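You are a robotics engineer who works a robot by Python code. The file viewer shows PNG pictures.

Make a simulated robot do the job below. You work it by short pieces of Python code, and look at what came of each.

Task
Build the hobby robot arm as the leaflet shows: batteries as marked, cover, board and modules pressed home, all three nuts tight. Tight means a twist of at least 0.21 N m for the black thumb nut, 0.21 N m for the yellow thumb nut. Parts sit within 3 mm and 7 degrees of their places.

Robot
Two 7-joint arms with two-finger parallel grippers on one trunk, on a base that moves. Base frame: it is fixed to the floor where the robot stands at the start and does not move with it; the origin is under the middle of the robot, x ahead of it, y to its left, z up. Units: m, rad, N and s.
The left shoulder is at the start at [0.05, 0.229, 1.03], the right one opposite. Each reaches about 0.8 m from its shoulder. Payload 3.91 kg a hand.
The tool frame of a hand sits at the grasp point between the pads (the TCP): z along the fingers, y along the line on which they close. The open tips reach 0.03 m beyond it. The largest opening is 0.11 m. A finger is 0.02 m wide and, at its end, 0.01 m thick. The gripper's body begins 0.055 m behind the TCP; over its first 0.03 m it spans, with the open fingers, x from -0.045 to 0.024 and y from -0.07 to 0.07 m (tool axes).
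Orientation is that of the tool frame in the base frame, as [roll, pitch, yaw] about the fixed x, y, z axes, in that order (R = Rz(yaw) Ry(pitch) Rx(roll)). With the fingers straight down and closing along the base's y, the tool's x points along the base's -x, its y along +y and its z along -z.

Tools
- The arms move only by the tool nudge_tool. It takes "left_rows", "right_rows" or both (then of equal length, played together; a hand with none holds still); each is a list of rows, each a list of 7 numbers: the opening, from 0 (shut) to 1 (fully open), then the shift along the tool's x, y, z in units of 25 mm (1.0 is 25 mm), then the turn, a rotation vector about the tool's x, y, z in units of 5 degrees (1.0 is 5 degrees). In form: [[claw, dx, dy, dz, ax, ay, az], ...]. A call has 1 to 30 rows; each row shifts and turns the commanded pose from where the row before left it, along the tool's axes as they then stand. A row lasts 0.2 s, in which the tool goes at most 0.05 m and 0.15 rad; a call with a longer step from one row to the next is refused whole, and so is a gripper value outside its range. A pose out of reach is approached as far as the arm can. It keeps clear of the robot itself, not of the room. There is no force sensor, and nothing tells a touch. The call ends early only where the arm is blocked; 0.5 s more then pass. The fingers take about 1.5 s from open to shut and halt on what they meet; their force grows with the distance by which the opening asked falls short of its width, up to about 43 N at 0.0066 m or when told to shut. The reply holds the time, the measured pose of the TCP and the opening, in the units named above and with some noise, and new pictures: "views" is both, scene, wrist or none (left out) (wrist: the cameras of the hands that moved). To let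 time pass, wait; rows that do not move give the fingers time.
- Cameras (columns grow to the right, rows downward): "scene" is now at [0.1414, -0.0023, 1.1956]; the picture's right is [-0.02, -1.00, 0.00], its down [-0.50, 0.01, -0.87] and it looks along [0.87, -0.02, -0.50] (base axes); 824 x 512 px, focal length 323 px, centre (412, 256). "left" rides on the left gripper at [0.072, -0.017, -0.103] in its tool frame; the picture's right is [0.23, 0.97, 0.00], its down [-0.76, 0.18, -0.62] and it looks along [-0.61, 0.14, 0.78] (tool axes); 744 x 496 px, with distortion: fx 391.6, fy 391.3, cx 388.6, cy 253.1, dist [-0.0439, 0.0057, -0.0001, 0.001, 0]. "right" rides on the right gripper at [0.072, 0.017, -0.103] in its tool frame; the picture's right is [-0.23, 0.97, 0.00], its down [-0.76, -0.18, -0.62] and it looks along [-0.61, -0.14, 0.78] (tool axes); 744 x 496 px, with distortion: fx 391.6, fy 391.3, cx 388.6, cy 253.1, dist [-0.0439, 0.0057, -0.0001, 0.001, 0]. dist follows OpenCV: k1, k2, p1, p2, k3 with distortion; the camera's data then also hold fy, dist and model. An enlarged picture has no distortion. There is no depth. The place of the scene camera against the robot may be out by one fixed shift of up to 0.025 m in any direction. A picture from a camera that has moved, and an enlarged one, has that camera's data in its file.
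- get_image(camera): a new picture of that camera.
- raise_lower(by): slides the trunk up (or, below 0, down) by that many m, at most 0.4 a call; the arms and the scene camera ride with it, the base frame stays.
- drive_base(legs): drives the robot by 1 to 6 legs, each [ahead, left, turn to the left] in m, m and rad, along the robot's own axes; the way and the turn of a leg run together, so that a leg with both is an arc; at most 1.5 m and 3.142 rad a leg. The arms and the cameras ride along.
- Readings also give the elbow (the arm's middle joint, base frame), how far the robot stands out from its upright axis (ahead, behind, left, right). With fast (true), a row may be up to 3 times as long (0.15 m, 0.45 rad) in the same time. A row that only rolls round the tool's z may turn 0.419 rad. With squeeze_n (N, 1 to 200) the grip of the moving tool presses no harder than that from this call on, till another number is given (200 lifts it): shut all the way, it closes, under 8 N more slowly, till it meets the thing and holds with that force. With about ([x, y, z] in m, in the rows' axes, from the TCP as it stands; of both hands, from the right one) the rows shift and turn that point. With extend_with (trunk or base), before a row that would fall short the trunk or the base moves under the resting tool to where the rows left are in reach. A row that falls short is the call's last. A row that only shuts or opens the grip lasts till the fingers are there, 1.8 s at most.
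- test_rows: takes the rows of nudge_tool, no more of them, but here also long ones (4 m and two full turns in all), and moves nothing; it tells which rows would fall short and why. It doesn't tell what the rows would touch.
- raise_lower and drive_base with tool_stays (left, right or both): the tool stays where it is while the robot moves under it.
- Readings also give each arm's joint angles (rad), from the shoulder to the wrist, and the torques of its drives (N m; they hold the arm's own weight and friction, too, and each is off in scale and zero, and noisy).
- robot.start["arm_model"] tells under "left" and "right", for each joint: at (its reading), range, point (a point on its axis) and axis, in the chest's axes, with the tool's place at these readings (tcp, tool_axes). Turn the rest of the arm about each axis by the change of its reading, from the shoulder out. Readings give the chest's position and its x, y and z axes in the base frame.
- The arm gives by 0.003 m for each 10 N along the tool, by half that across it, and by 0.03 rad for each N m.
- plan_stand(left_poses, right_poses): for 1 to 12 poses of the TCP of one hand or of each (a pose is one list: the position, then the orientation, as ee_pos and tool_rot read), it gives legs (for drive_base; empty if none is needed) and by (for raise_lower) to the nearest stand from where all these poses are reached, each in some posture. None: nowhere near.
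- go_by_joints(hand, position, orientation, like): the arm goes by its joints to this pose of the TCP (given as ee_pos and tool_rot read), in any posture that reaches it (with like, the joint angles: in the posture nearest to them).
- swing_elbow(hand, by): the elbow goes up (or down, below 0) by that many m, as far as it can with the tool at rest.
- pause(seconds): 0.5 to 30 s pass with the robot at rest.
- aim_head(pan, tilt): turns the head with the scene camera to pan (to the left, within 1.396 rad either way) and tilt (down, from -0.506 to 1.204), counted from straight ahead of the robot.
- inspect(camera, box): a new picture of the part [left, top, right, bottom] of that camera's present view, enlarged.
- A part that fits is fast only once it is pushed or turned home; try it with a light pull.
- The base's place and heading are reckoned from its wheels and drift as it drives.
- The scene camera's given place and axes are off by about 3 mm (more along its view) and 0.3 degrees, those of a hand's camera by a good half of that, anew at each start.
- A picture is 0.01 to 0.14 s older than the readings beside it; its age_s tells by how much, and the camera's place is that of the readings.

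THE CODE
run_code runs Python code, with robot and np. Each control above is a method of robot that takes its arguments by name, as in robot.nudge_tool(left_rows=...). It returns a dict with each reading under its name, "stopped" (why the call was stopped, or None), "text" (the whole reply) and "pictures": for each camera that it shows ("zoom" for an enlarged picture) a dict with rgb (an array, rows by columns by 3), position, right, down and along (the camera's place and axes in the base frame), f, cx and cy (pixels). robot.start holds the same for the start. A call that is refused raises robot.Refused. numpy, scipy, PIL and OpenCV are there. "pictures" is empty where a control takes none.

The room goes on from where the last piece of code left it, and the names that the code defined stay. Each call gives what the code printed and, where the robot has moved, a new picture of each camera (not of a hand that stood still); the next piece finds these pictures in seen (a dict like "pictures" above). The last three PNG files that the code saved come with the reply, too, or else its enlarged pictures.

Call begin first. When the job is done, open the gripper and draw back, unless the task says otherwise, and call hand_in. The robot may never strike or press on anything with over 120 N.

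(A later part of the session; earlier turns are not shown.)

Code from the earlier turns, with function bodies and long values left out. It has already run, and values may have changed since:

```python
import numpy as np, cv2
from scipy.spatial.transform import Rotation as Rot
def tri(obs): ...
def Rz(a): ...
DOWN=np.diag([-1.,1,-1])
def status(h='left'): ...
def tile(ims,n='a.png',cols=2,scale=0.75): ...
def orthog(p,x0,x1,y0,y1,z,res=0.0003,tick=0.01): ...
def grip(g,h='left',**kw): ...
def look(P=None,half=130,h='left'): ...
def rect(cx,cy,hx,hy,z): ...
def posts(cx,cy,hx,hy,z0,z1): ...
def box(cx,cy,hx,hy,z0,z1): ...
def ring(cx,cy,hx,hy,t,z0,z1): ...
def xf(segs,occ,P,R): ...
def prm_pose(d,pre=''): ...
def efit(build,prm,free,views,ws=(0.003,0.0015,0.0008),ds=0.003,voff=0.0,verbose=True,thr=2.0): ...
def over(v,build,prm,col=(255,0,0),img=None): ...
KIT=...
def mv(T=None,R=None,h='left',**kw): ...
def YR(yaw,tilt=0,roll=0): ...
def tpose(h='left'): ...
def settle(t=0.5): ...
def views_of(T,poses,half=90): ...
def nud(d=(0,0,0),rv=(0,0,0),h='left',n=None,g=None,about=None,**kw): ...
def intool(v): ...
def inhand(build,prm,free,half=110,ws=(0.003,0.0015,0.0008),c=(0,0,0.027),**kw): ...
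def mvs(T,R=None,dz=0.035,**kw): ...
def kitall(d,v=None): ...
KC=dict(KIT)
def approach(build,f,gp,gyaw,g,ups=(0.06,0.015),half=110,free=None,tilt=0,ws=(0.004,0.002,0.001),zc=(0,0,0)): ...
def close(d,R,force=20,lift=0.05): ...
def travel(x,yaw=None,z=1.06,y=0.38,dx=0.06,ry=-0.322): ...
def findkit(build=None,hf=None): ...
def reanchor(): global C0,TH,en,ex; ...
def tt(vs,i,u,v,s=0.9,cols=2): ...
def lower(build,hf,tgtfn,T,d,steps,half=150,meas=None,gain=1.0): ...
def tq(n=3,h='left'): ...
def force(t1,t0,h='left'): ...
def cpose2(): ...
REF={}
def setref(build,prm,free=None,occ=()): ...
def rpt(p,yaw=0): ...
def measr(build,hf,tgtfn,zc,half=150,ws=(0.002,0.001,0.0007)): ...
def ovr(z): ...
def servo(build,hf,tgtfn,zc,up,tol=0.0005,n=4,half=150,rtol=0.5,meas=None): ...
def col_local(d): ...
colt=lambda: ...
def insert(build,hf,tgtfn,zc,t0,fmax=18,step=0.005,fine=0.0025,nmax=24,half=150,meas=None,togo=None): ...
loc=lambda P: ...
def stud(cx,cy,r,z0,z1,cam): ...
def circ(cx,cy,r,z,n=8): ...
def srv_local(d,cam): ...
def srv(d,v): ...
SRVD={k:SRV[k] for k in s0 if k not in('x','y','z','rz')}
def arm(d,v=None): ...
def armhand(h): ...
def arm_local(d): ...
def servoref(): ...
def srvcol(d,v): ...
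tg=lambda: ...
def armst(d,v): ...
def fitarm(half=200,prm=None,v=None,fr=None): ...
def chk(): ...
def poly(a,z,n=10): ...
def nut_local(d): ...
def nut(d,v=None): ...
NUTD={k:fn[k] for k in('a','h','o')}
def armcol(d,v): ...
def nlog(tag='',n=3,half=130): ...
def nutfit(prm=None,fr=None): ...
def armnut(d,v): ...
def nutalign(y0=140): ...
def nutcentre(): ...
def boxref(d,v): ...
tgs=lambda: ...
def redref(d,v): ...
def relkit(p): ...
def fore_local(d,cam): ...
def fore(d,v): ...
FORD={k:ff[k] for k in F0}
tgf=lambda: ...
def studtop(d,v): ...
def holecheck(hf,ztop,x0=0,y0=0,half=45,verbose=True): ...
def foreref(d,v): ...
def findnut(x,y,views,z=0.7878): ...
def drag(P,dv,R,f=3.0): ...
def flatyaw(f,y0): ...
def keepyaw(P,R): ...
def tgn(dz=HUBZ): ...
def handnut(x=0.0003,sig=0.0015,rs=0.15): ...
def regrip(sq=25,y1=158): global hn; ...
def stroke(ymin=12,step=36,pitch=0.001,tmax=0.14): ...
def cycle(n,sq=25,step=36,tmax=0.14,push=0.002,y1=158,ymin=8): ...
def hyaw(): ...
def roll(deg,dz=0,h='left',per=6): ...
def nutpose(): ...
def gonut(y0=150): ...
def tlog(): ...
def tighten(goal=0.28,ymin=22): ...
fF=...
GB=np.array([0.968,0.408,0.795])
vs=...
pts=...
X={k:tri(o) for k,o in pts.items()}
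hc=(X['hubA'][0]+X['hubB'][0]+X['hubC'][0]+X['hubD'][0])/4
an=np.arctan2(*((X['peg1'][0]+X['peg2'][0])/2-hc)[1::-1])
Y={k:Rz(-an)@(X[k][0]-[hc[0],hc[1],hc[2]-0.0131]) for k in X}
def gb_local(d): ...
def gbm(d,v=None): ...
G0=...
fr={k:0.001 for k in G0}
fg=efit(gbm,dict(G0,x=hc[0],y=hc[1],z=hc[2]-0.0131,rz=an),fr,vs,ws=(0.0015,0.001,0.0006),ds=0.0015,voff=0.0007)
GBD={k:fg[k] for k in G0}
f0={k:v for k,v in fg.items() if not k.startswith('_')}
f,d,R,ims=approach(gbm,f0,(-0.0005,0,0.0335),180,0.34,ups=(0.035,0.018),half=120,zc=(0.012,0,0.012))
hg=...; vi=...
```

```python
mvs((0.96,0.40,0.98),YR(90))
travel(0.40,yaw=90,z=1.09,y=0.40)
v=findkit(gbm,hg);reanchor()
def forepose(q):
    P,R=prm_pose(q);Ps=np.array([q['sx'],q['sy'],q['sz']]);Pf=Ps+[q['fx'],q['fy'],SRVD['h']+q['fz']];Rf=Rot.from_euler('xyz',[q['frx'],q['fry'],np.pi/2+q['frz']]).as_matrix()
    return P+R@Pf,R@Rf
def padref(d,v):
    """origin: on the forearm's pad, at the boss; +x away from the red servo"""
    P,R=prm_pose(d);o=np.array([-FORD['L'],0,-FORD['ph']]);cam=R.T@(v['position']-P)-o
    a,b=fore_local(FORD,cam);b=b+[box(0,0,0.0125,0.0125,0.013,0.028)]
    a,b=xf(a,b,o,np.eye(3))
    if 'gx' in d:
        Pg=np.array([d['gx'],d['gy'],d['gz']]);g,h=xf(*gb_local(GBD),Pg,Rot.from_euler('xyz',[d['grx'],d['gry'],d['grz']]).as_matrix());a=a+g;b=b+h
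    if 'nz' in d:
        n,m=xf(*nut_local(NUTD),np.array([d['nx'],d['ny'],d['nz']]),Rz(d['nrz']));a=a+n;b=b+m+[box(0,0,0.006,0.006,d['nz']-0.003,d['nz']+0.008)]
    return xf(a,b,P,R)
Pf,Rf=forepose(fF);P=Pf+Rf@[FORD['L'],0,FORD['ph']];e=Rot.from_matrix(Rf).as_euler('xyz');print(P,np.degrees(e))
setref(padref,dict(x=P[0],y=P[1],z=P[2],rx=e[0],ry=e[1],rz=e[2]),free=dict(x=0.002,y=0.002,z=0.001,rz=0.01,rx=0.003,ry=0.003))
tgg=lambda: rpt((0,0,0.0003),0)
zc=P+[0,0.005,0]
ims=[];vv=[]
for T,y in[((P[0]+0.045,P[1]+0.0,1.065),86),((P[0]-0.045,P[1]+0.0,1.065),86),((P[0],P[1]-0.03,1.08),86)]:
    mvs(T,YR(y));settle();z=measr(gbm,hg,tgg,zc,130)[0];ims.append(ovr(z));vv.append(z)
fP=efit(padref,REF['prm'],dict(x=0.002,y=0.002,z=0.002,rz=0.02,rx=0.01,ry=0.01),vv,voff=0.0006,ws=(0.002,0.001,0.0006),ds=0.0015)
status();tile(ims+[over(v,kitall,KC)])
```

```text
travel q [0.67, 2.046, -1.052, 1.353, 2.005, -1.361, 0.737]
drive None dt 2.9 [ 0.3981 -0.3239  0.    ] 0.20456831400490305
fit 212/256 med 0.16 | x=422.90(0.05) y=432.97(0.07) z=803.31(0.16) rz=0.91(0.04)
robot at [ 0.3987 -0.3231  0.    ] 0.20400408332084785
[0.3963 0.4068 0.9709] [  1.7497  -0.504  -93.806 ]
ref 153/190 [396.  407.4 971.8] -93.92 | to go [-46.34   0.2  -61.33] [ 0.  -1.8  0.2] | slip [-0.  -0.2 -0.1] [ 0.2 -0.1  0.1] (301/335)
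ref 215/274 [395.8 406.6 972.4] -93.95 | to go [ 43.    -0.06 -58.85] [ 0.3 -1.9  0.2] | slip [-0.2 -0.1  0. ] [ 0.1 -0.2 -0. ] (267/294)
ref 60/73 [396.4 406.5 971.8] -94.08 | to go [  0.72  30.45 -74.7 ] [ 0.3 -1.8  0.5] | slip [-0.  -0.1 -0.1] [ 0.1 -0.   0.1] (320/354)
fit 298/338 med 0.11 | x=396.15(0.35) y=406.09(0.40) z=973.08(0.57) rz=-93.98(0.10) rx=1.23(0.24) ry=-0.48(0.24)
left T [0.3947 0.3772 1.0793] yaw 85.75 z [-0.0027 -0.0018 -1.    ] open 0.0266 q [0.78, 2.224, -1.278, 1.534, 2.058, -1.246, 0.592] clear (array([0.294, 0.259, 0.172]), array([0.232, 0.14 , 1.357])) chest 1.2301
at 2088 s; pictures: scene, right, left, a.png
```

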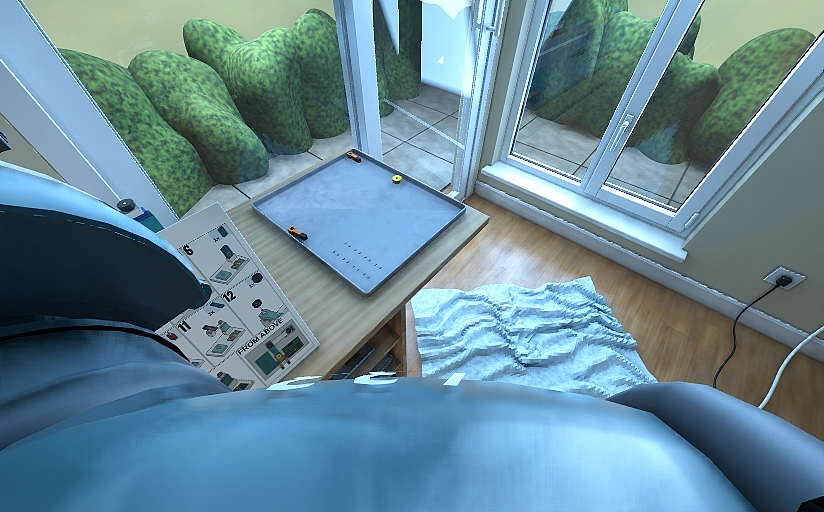

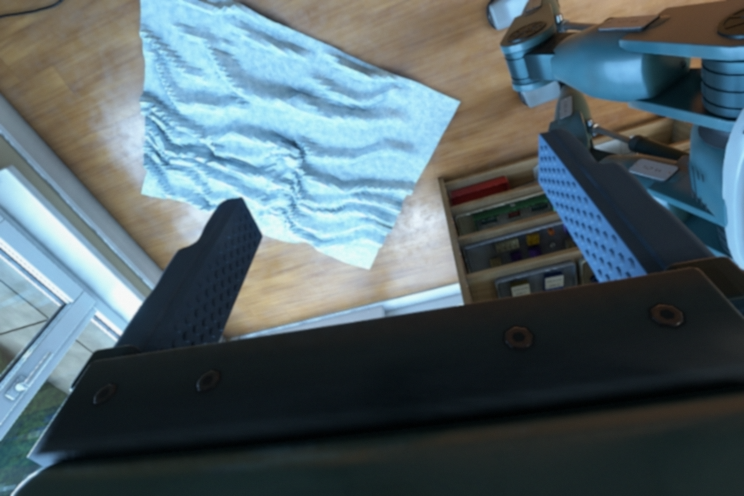

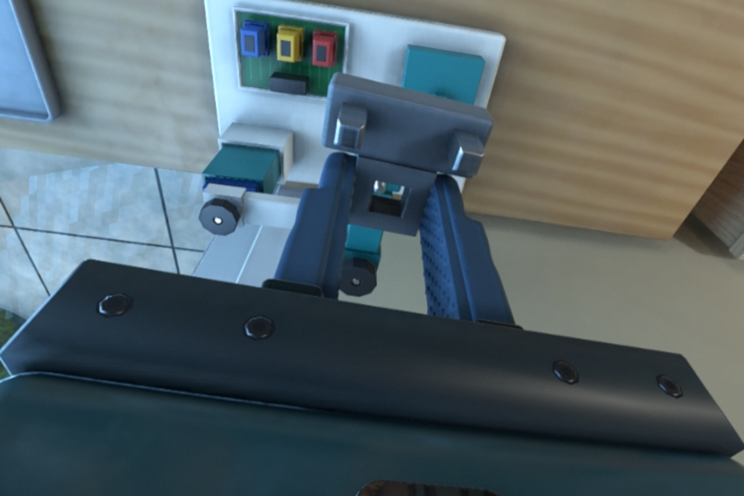

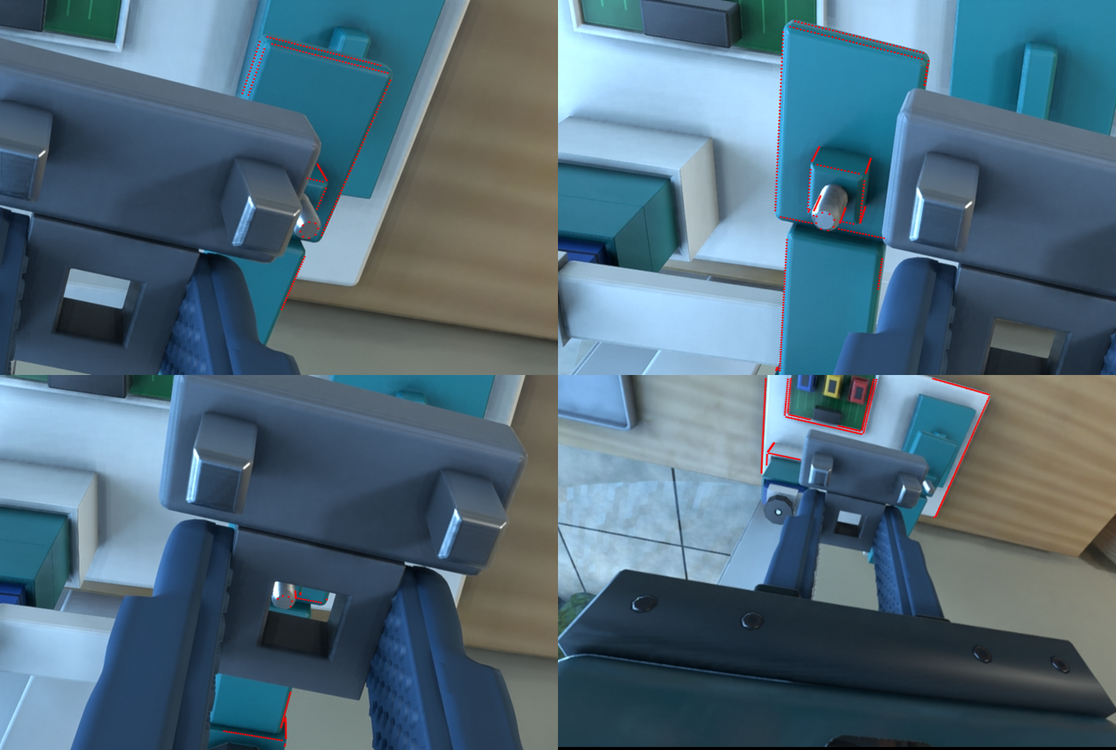

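```python
REF['prm'].update({k:fP[k] for k in('x','y','z','rx','ry','rz')});REF['prm']['z']=0.9725;REF['prm']['y']=0.4065
REF['free']=dict(x=0.0007,y=0.0002,z=0.0001,rz=0.003)
Pt,Rt=tgg();ph,rh=prm_pose(hg);Rh=Rt@rh.T
mvs(Pt-Rh@ph+[0,0,0.045],Rh@DOWN.T);settle()
z,cur,d,rv=servo(gbm,hg,tgg,zc,0.034,half=130,meas=measr,tol=0.0006,rtol=0.7,n=3)
t0=tq(3)
zs,d=lower(gbm,hg,tgg,zc,d,(0.026,0.020,0.017),half=130,gain=0.6,meas=measr)
print(force(tq(),t0))
def holeview(hf,ztip,half=45):
    """overlay: where a centred stud tip would be"""
    P,R=tpose();vi=intool(look(P+R@np.array((0,0,0.021)),half));p,r=prm_pose(hf);c=p+r@[0,0,ztip]
    im=over(vi,studtop,dict(x=c[0],y=c[1],z=c[2]));return vi,im,c
vi,im,c=holeview(hg,d[2]+FORD['th']-FORD['ph'])
tile([ovr(zs[-1]),im,zs[-1]['full']],scale=1)
```

```text
ref 70/92 [396.  406.2 972.5] -93.97 | to go [ -0.85   0.74 -46.52] [-0.1  0.2  0.1] | slip [-0.1 -0.1  0. ] [ 0.1 -0.1  0.1] (317/361)
ref 63/92 [395.7 405.8 972.4] -93.98 | to go [ -0.37  -1.8  -33.07] [-0.   0.2  0. ] | slip [-0.1 -0.1  0.1] [ 0.1 -0.1  0.1] (318/366)
ref 69/85 [395.2 405.7 972.4] -93.97 | to go [  0.6    0.2  -34.51] [0.  0.1 0. ] | slip [-0.1 -0.1  0. ] [ 0.1 -0.1  0.1] (321/366)
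ref 54/69 [396.1 405.4 972.4] -94.06 | to go [ -0.22   0.87 -25.31] [ 0.   0.2 -0. ] | slip [-0.1 -0.1 -0. ] [ 0.1 -0.1  0.2] (314/360)
ref 47/60 [396.7 405.6 972.4] -94.11 | to go [ -0.25   0.64 -21.6 ] [-0.   0.3 -0. ] | slip [-0.1 -0.1  0. ] [ 0.1 -0.1  0.2] (320/358)
ref 68/73 [395.8 405.9 972.5] -94.06 | to go [  0.35   0.44 -17.06] [ 0.   0.2 -0. ] | slip [-0.1 -0.1  0. ] [ 0.2 -0.1  0.2] (317/354)
[-0.0031 -0.0119 -0.0366]
at 2099 s; pictures: scene, left, a.png
```

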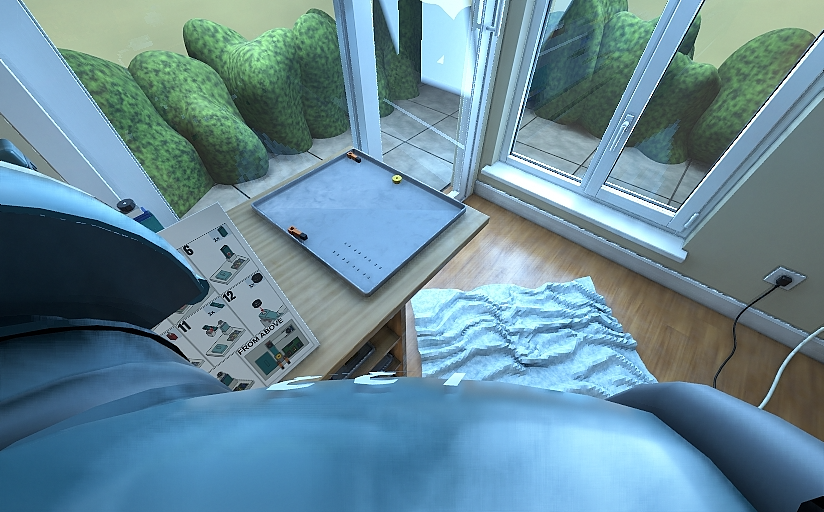

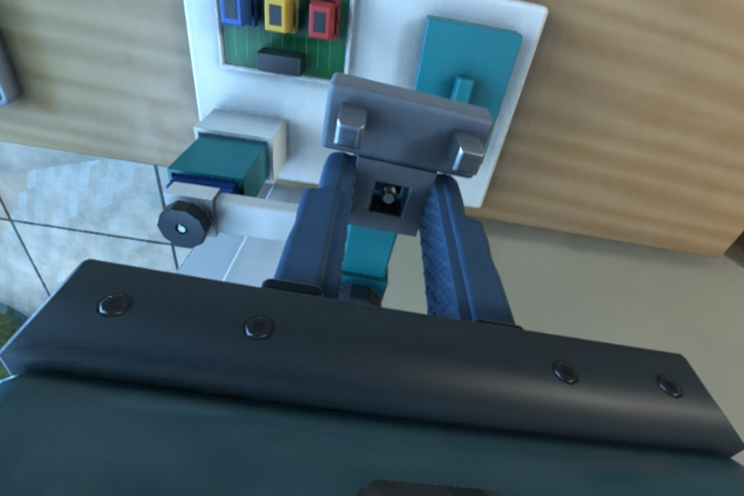

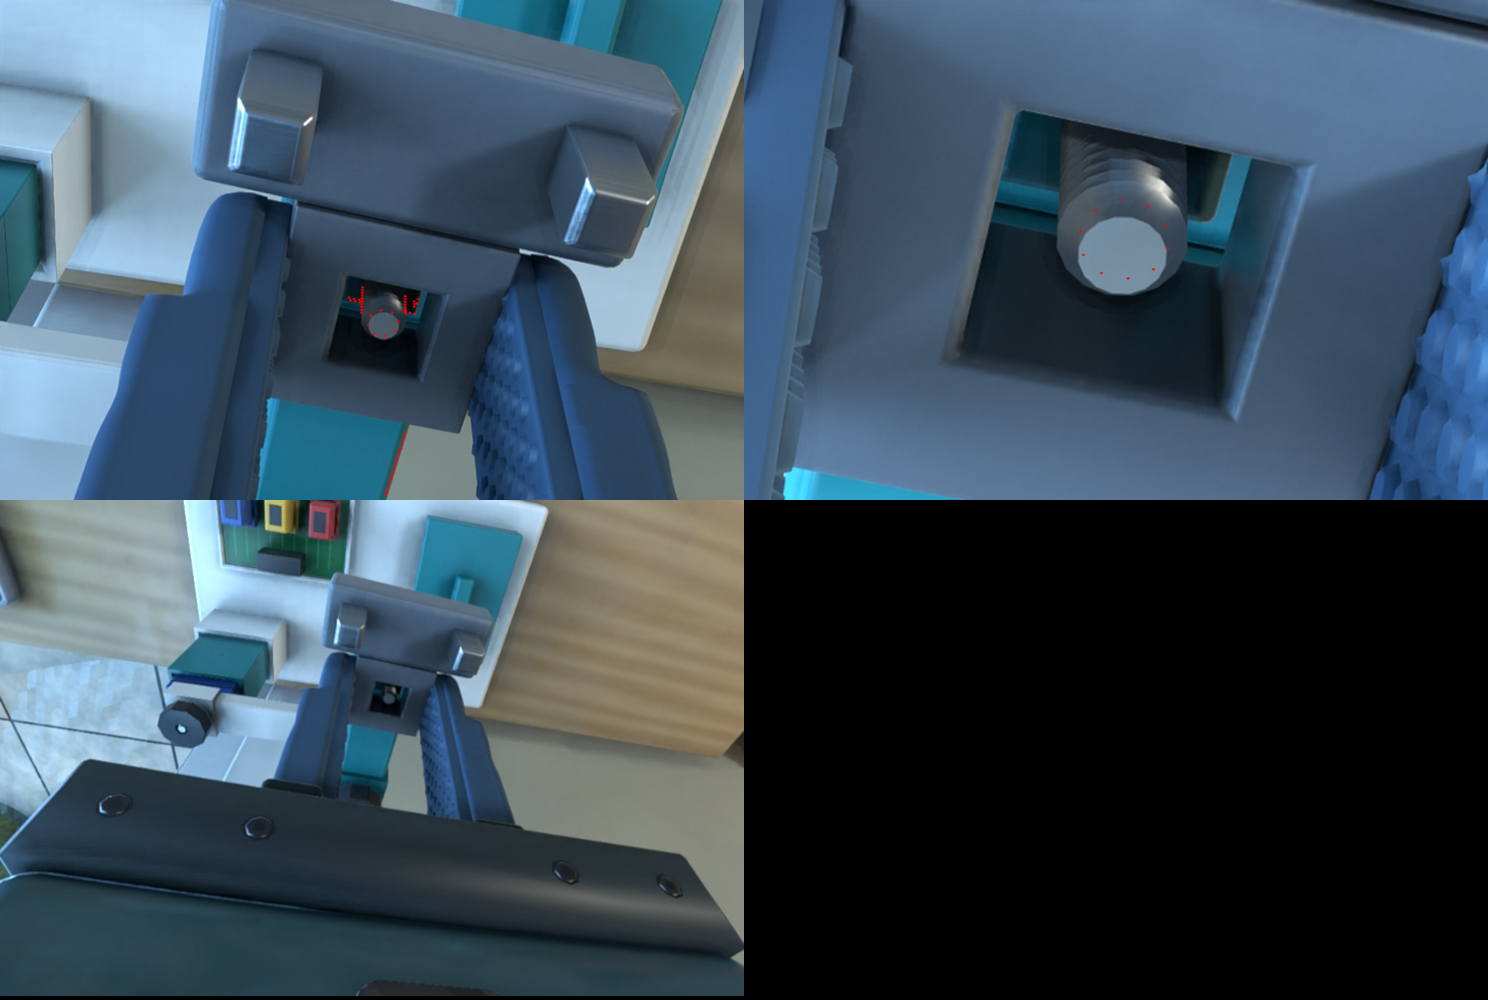

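```python
nud((0.0001,0.0004,-0.002));settle();z,cur,d,rv=measr(gbm,hg,tgg,zc,130);vi,im,c=holeview(hg,d[2]+FORD['th']-FORD['ph'])
t0=tq(3)
z,tot,F=insert(gbm,hg,tgg,zc,t0,fmax=4,half=130,togo=-d[2],meas=measr,step=0.003,fine=0.002)
tile([im,ovr(z),look(tgg()[0]+[0,0,0.015],60),z['full']])
```

```text
ref 55/74 [396.4 405.7 972.4] -94.1 | to go [  0.51   0.32 -13.95] [ 0.   0.2 -0.1] | slip [-0.1 -0.1  0. ] [ 0.2 -0.   0.2] (306/351)
pushed 3.0 F [-0.1  0.   0.2] ref 65/79 [396.  405.5 972.4] -93.99 | to go [  0.84  -0.38 -10.83] [ 0.   0.2 -0. ] | slip [-0.1 -0.1  0.1] [ 0.1 -0.1  0.2] (296/340)
pushed 6.0 F [-0.2  0.5 -1.1] ref 71/80 [397.  405.3 972.3] -93.97 | to go [ 0.47 -0.67 -8.43] [ 0.   0.1 -0. ] | slip [-0.1 -0.1  0. ] [ 0.1 -0.   0.2] (296/336)
pushed 9.0 F [ 0.2  0.2 -0.3] ref 63/70 [396.1 405.2 972.3] -93.95 | to go [ 0.53 -1.39 -5.5 ] [0.  0.2 0.1] | slip [-0.  -0.1  0. ] [0.1 0.  0.2] (289/333)
pushed 12.0 F [-0.2  0.1 -0. ] ref 63/74 [396.5 405.1 972.3] -93.93 | to go [ 0.46 -1.13 -1.7 ] [0.  0.2 0.1] | slip [-0.  -0.1 -0. ] [0.2 0.  0.2] (280/324)
pushed 14.0 F [ 0.1  0.1 -0.7] ref 60/74 [396.8 405.  972.3] -93.89 | to go [ 0.37 -1.25  0.19] [-0.   0.2  0.2] | slip [-0.  -0.1  0.1] [0.2 0.1 0.2] (249/287)
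pushed 16.0 F [-0.2 -0.2  1.3] ref 70/90 [396.  405.  972.3] -93.9 | to go [ 0.31 -1.22  2.02] [-0.1  0.2  0.1] | slip [-0.  -0.2 -0. ] [0.2 0.  0.1] (252/287)
pushed 18.0 F [-0.9 -0.5  3.2] ref 58/95 [395.7 405.  972.3] -93.93 | to go [ 0.64 -0.29  4.06] [-0.1  0.2  0.1] | slip [-0.  -0.1 -0. ] [ 0.2 -0.   0.2] (228/267)
pushed 20.0 F [-0.5 -1.3  5.5] ref 57/95 [395.3 404.9 972.3] -93.91 | to go [ 0.46 -0.24  3.39] [-0.2  0.2  0.1] | slip [-0.  -0.1 -0. ] [ 0.2 -0.   0.2] (227/268)
at 2114 s; pictures: scene, left, a.png
```

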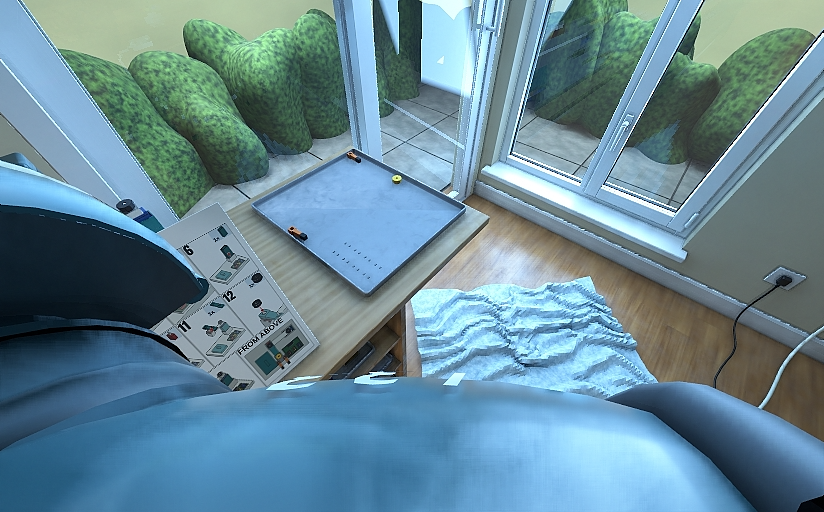

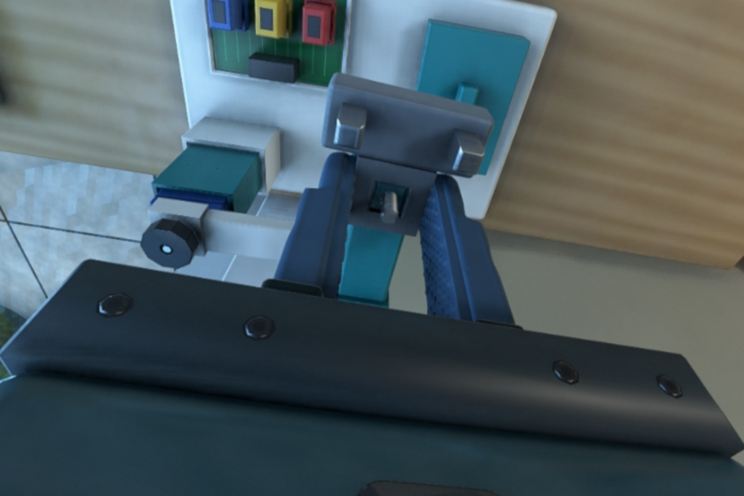

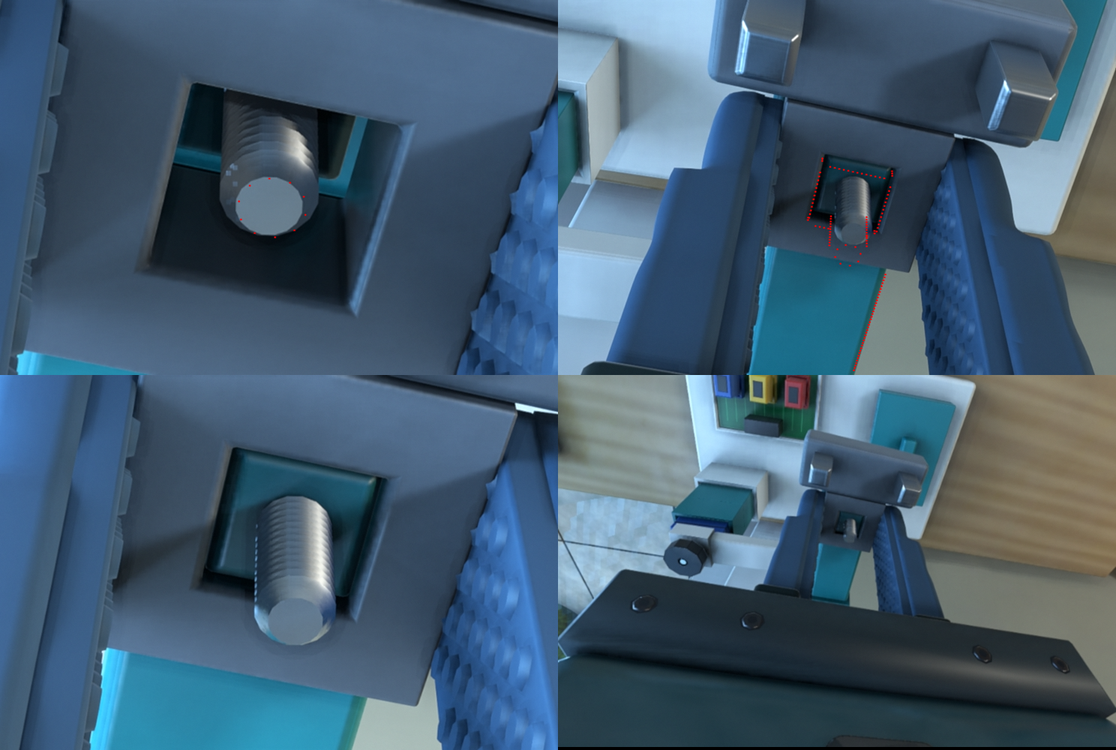

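```python
nud((0,0,0.005));print(force(tq(2),t0));grip(0.33);settle();nud((0,0,0.035),n=3);grip(0.7)
zg=tgg()[0]+[0,-0.005,0.012]
vs=views_of(zg,[((0.396,0.395,1.065),YR(86)),((0.425,0.395,1.055),YR(150)),((0.365,0.40,1.055),YR(20))],half=150)
frG=dict(x=0.002,y=0.002,z=0.002,rz=0.02,rx=0.015,ry=0.02,gx=0.0004,gy=0.0004,gz=0.001,grx=0.01,gry=0.02,grz=0.02)
fG=efit(padref,dict(REF['prm'],y=0.406,z=0.9715,gx=0,gy=0,gz=0.0005,grx=0,gry=0,grz=0),frG,vs,ws=(0.003,0.002,0.001,0.0006),ds=0.0015,voff=0.0007)
status();tile([over(w,padref,fG) for w in fG['_views']]+[vs[0]['full']])
```

```text
[ 0.4525  0.6086 -0.9863]
fit 1202/1442 med 0.15 | x=395.44(0.40) y=405.88(0.41) z=970.95(0.47) rz=-93.84(0.09) rx=0.41(0.27) ry=0.09(0.19) gx=-0.37(0.10) gy=0.66(0.08) gz=0.31(0.18) grx=0.82(0.31) gry=0.21(0.24) grz=0.21(0.12)
left T [0.3664 0.4018 1.054 ] yaw 20.42 z [ 0.0014  0.0076 -1.    ] open 0.0767 q [0.979, 2.162, -1.415, 1.417, 1.95, -1.285, -0.621] clear (array([0.265, 0.236, 0.196]), array([0.219, 0.149, 1.32 ])) chest 1.2301
at 2127 s; pictures: scene, left, a.png
```

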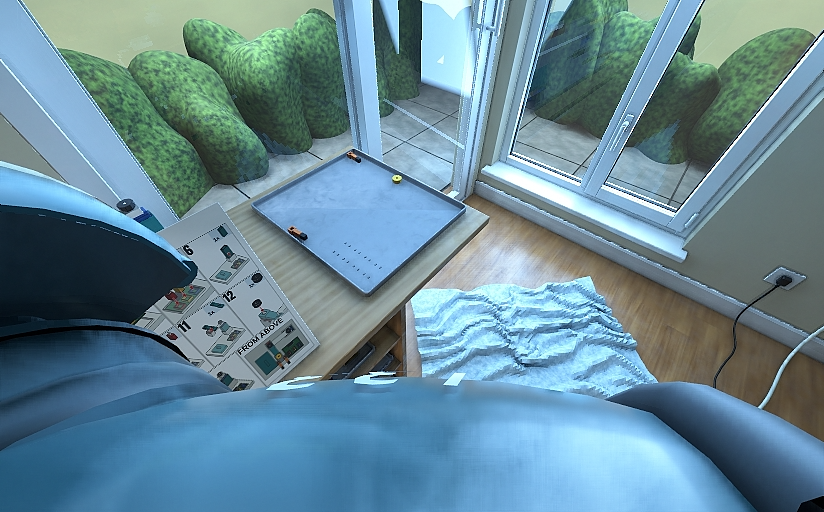

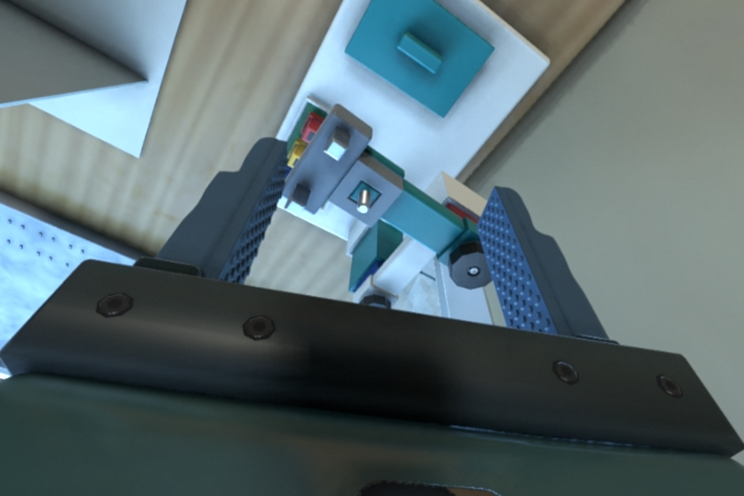

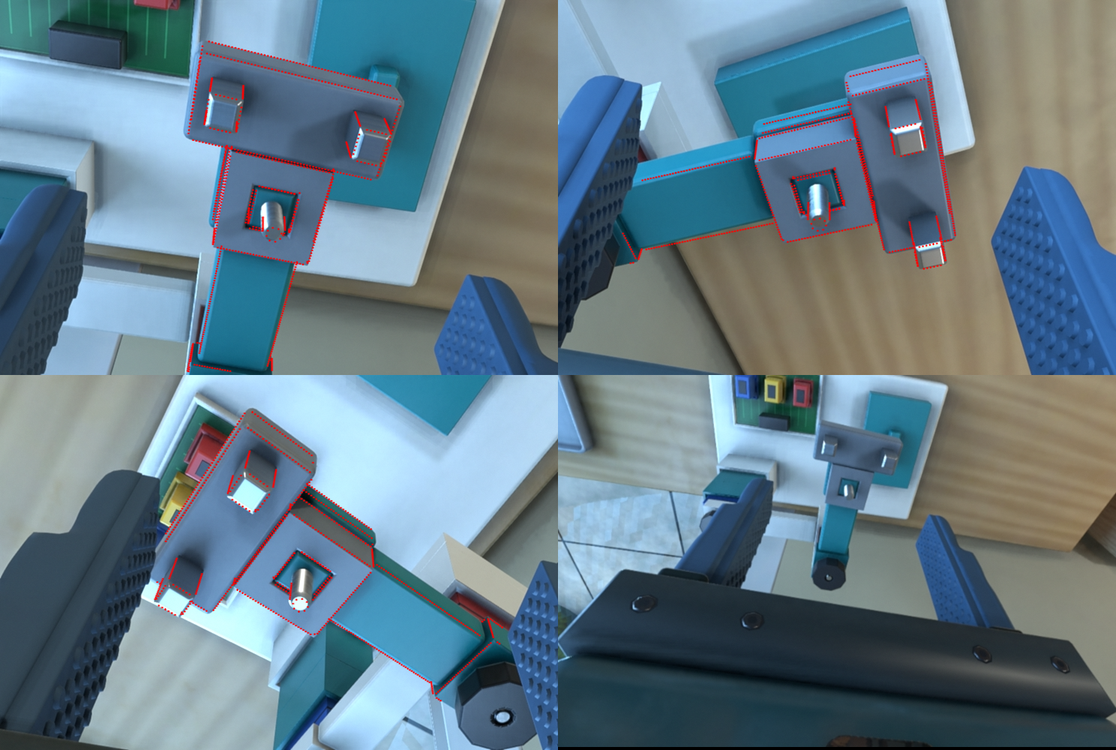

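```python
KC['extra']=KC['extra']+[box(KIT['sx']-0.112,KIT['sy']-0.085,0.03,0.028,0.165,0.20)]
mvs((0.40,0.41,1.08),YR(60));mvs((0.46,0.42,1.08),YR(90));grip(0.5);v=findkit();reanchor()
travel(0.86,yaw=90,z=1.08,y=0.40)
NY=np.array([1.060,0.272,0.795])
mvs((1.0,0.33,0.99),YR(90))
vs=views_of(NY,[((1.05,0.29,0.91),YR(90)),((1.045,0.265,0.87),YR(50))],half=110)
status();fy=findnut(1.060,0.272,vs)
tile([over(vs[0],nut,fy),over(vs[1],nut,fy),orthog(vs[0],1.02,1.12,0.22,0.33,0.797,0.00022),orthog(vs[1],1.02,1.12,0.22,0.33,0.797,0.00022)],scale=0.9)
```

```text
fit 165/220 med 0.14 | x=423.52(0.05) y=435.50(0.08) z=804.25(0.24) rz=0.76(0.04)
robot at [ 0.4009 -0.3249  0.    ] 0.2059448908373256
travel q [0.674, 2.042, -1.066, 1.377, 2.004, -1.333, 0.749]
drive None dt 2.9 [ 0.8507 -0.3251  0.    ] 0.2089448908373256
left T [1.0459 0.2655 0.8704] yaw 50.34 z [ 0.0011  0.0004 -1.    ] open 0.0549 q [0.459, 1.614, -1.052, 1.674, 1.548, -0.976, 0.747] clear (array([0.272, 0.272, 0.457]), array([0.803, 0.214, 1.23 ])) chest 1.2287
nut [1059.6  268.6  789.4] 28.0 186 249
at 2142 s; pictures: scene, right, left, a.png
```

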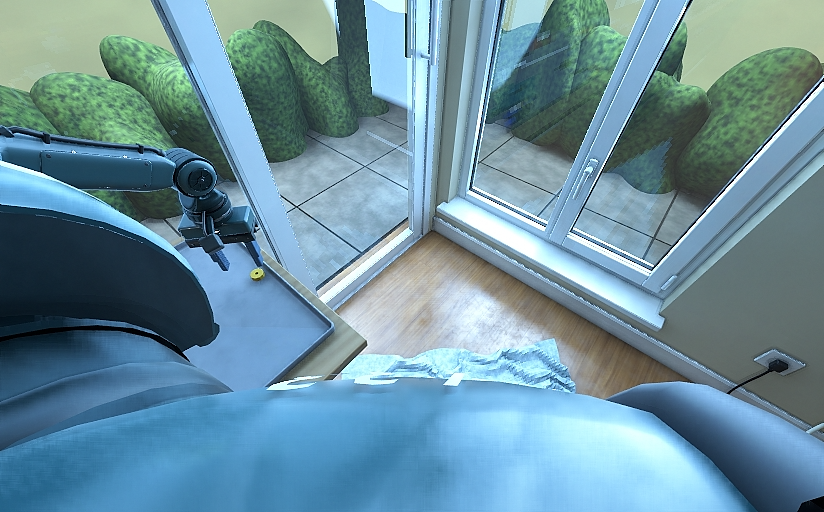

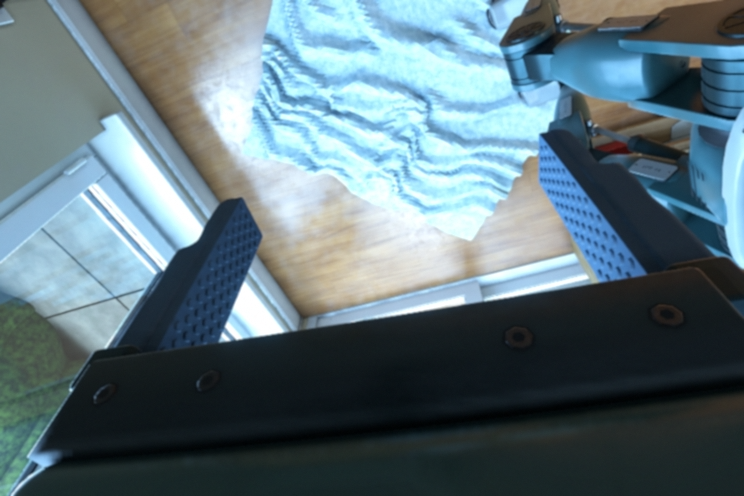

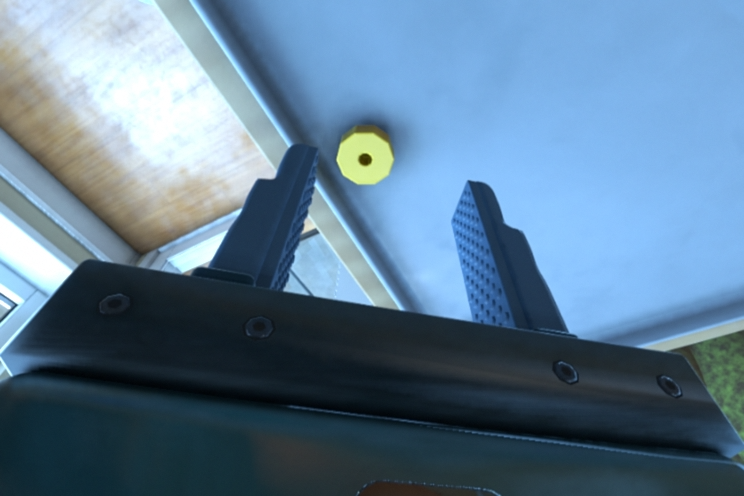

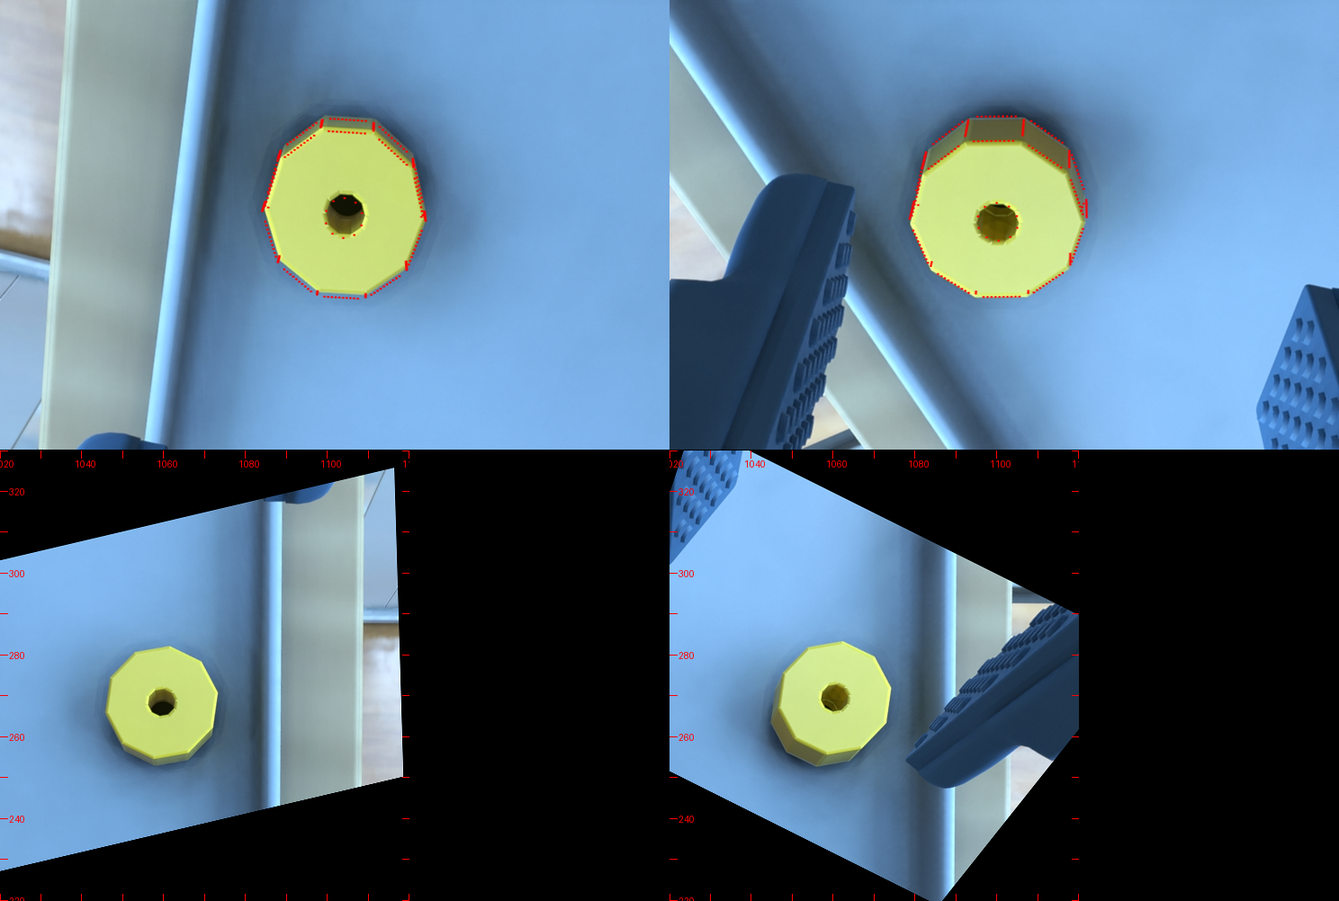

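```python
fy['z']=0.7882
f,d,R,ims=approach(nut,flatyaw(fy,10),(0,0,0.0312),90,0.34,ups=(0.03,0.013),half=70,ws=(0.003,0.0015,0.0008),zc=(0,0,0.005),free=dict(x=0.002,y=0.002,z=0.001,rz=0.04))
print(d);status();assert np.linalg.norm(d[:2])<0.003
close(d,R,force=25,lift=0.05)
hn,vi=inhand(nut,dict(NUTD,x=0,y=0,z=-0.0312,rz=-np.pi/2),dict(x=0.0015,y=0.0002,z=0.0007,rz=0.02,rx=0.005,ry=0.01),half=70,ws=(0.002,0.001,0.0005),c=(0,0,0.026),ds=0.0012)
status();tile(ims+[over(vi,nut,hn),look()])
```

```text
fit 51/54 med 0.07 | x=1059.64(0.32) y=268.75(0.16) z=788.27(0.71) rz=-79.87(1.16)
fit 51/54 med 0.08 | x=1059.32(0.33) y=268.90(0.17) z=788.39(0.68) rz=-80.18(1.11)
[ 0.0001  0.0001 -0.0134]
left T [1.0588 0.2685 0.8324] yaw 10.1 z [-0.0064  0.0015 -1.    ] open 0.0378 q [0.442, 1.485, -1.044, 1.557, 1.484, -0.976, 0.04] clear (array([0.265, 0.265, 0.473]), array([0.82 , 0.215, 1.193])) chest 1.2287
opening 0.0255 0.0255 [1.0603 0.2688 0.8682]
fit 77/79 med 0.05 | x=-0.57(0.26) y=0.03(0.12) z=-31.25(0.47) rz=-90.29(0.72) rx=0.04(0.27) ry=0.01(0.51)
left T [1.0603 0.2688 0.8682] yaw 10.1 z [ 0.0064  0.0038 -1.    ] open 0.0255 q [0.456, 1.567, -1.009, 1.634, 1.527, -1.012, 0.045] clear (array([0.27, 0.27, 0.47]), array([0.81 , 0.215, 1.217])) chest 1.2287
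at 2151 s; pictures: scene, left, a.png
```

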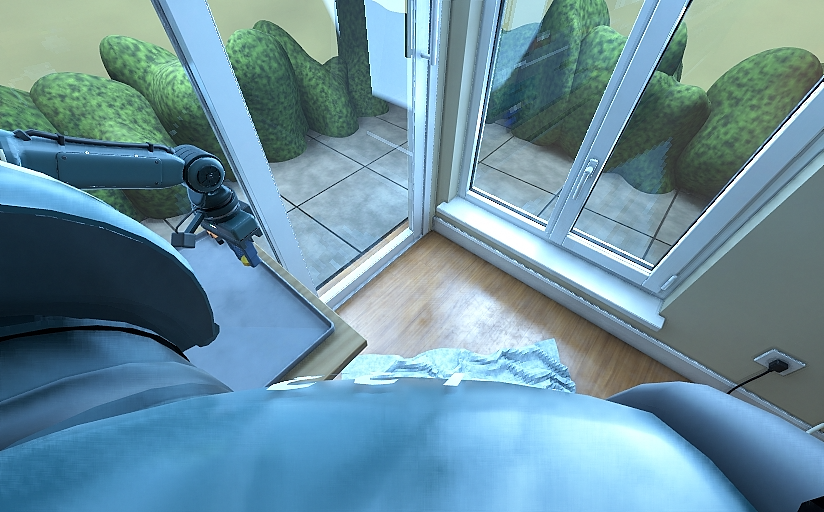

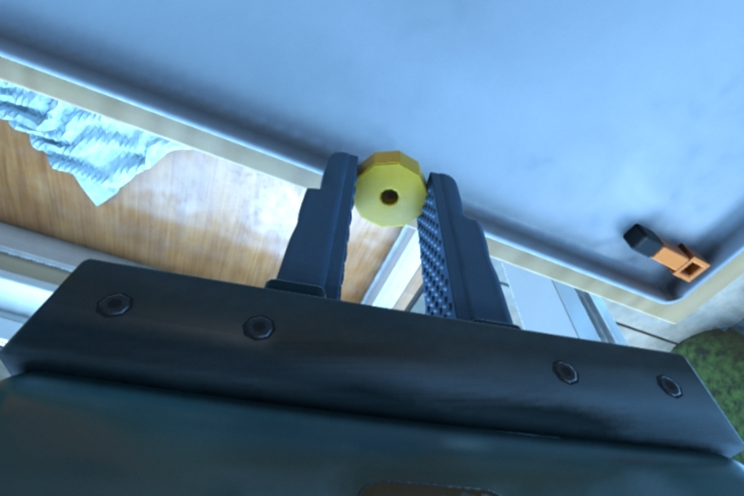

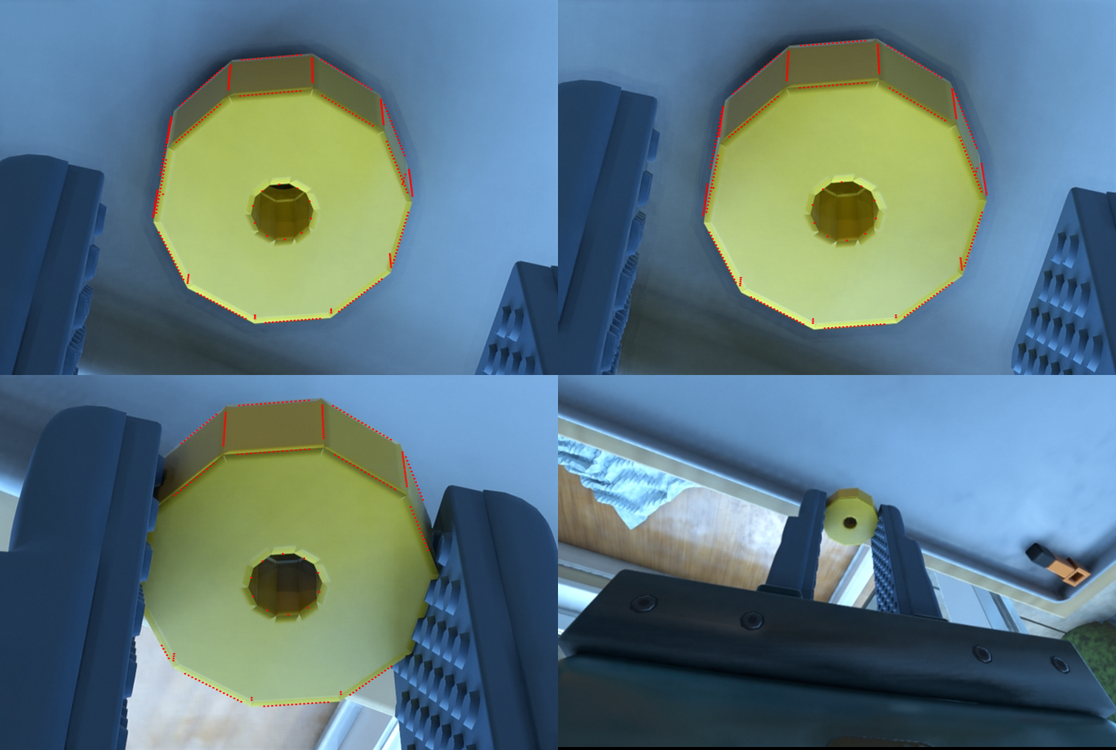

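```python
mvs((1.02,0.30,0.96),YR(50));mvs((0.97,0.35,1.0),YR(90))
travel(0.40,yaw=90,z=1.09,y=0.40)
v=findkit(nut,hn);reanchor()
setref(padref,{k:v_ for k,v_ in fG.items() if not k.startswith('_')},free=dict(x=0.002,y=0.002,z=0.001,rz=0.01,rx=0.003,ry=0.003,grz=0.003))
REF['prm'].update(gy=0.0002,gx=-0.0001,grx=0.003,rx=np.radians(1.1))
STZ=FORD['th']-FORD['ph'];HUBY=0.0133
def tgn(dz=HUBY):
    P,R=rpt((0,0,STZ));return keepyaw(P-[0,0,STZ-dz],R)
P=tgn()[0];zc=P+[0,-0.008,0.0];print(P)
mvs((P[0],P[1],1.08),YR(130));mvs((P[0],P[1],1.07),YR(176));settle()
z,cur,d,rv=measr(nut,hn,tgn,zc,140);ia=ovr(z)
z,cur,d,rv=servo(nut,hn,tgn,zc,0.030,half=140,meas=measr,tol=0.0005,rtol=0.7,n=3)
status()
tile([ia,ovr(z),ovr(look(P,60)),z['full']])
```

```text
travel q [0.634, 2.07, -1.042, 1.375, 2.035, -1.339, 0.731]
drive None dt 2.9 [ 0.3984 -0.3213  0.    ] 0.2029448908373256
fit 144/246 med 0.31 | x=424.13(0.06) y=431.03(0.09) z=805.31(0.24) rz=1.57(0.04)
robot at [ 0.389  -0.3182  0.    ] 0.19075389194898518
[0.3949 0.4059 0.9842]
ref 514/678 [395.8 404.8 969.5] -94.14 | to go [  0.14   0.07 -54.94] [-0.1 -1.1  0. ] | slip [-0.2 -0.1  0.2] [-0.1  0.   0. ] (83/95)
ref 526/680 [395.9 404.7 969.3] -94.07 | to go [  0.09   0.07 -55.08] [-0.1 -1.3  0. ] | slip [-0.2 -0.1  0.2] [-0.1  0.   0. ] (84/95)
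ref 383/498 [396.5 405.3 969.1] -94.02 | to go [  0.23   0.25 -29.22] [ 0. -0.  0.] | slip [-0.2 -0.1  0.1] [-0.1  0.  -0. ] (84/98)
left T [0.3934 0.4049 1.0425] yaw 176.26 z [ 0.0258 -0.0033 -0.9997] open 0.0255 q [0.529, 2.169, -1.314, 1.415, 2.302, -1.059, 2.005] clear (array([0.289, 0.252, 0.2  ]), array([0.269, 0.164, 1.366])) chest 1.2266
at 2166 s; pictures: scene, right, left, a.png
```

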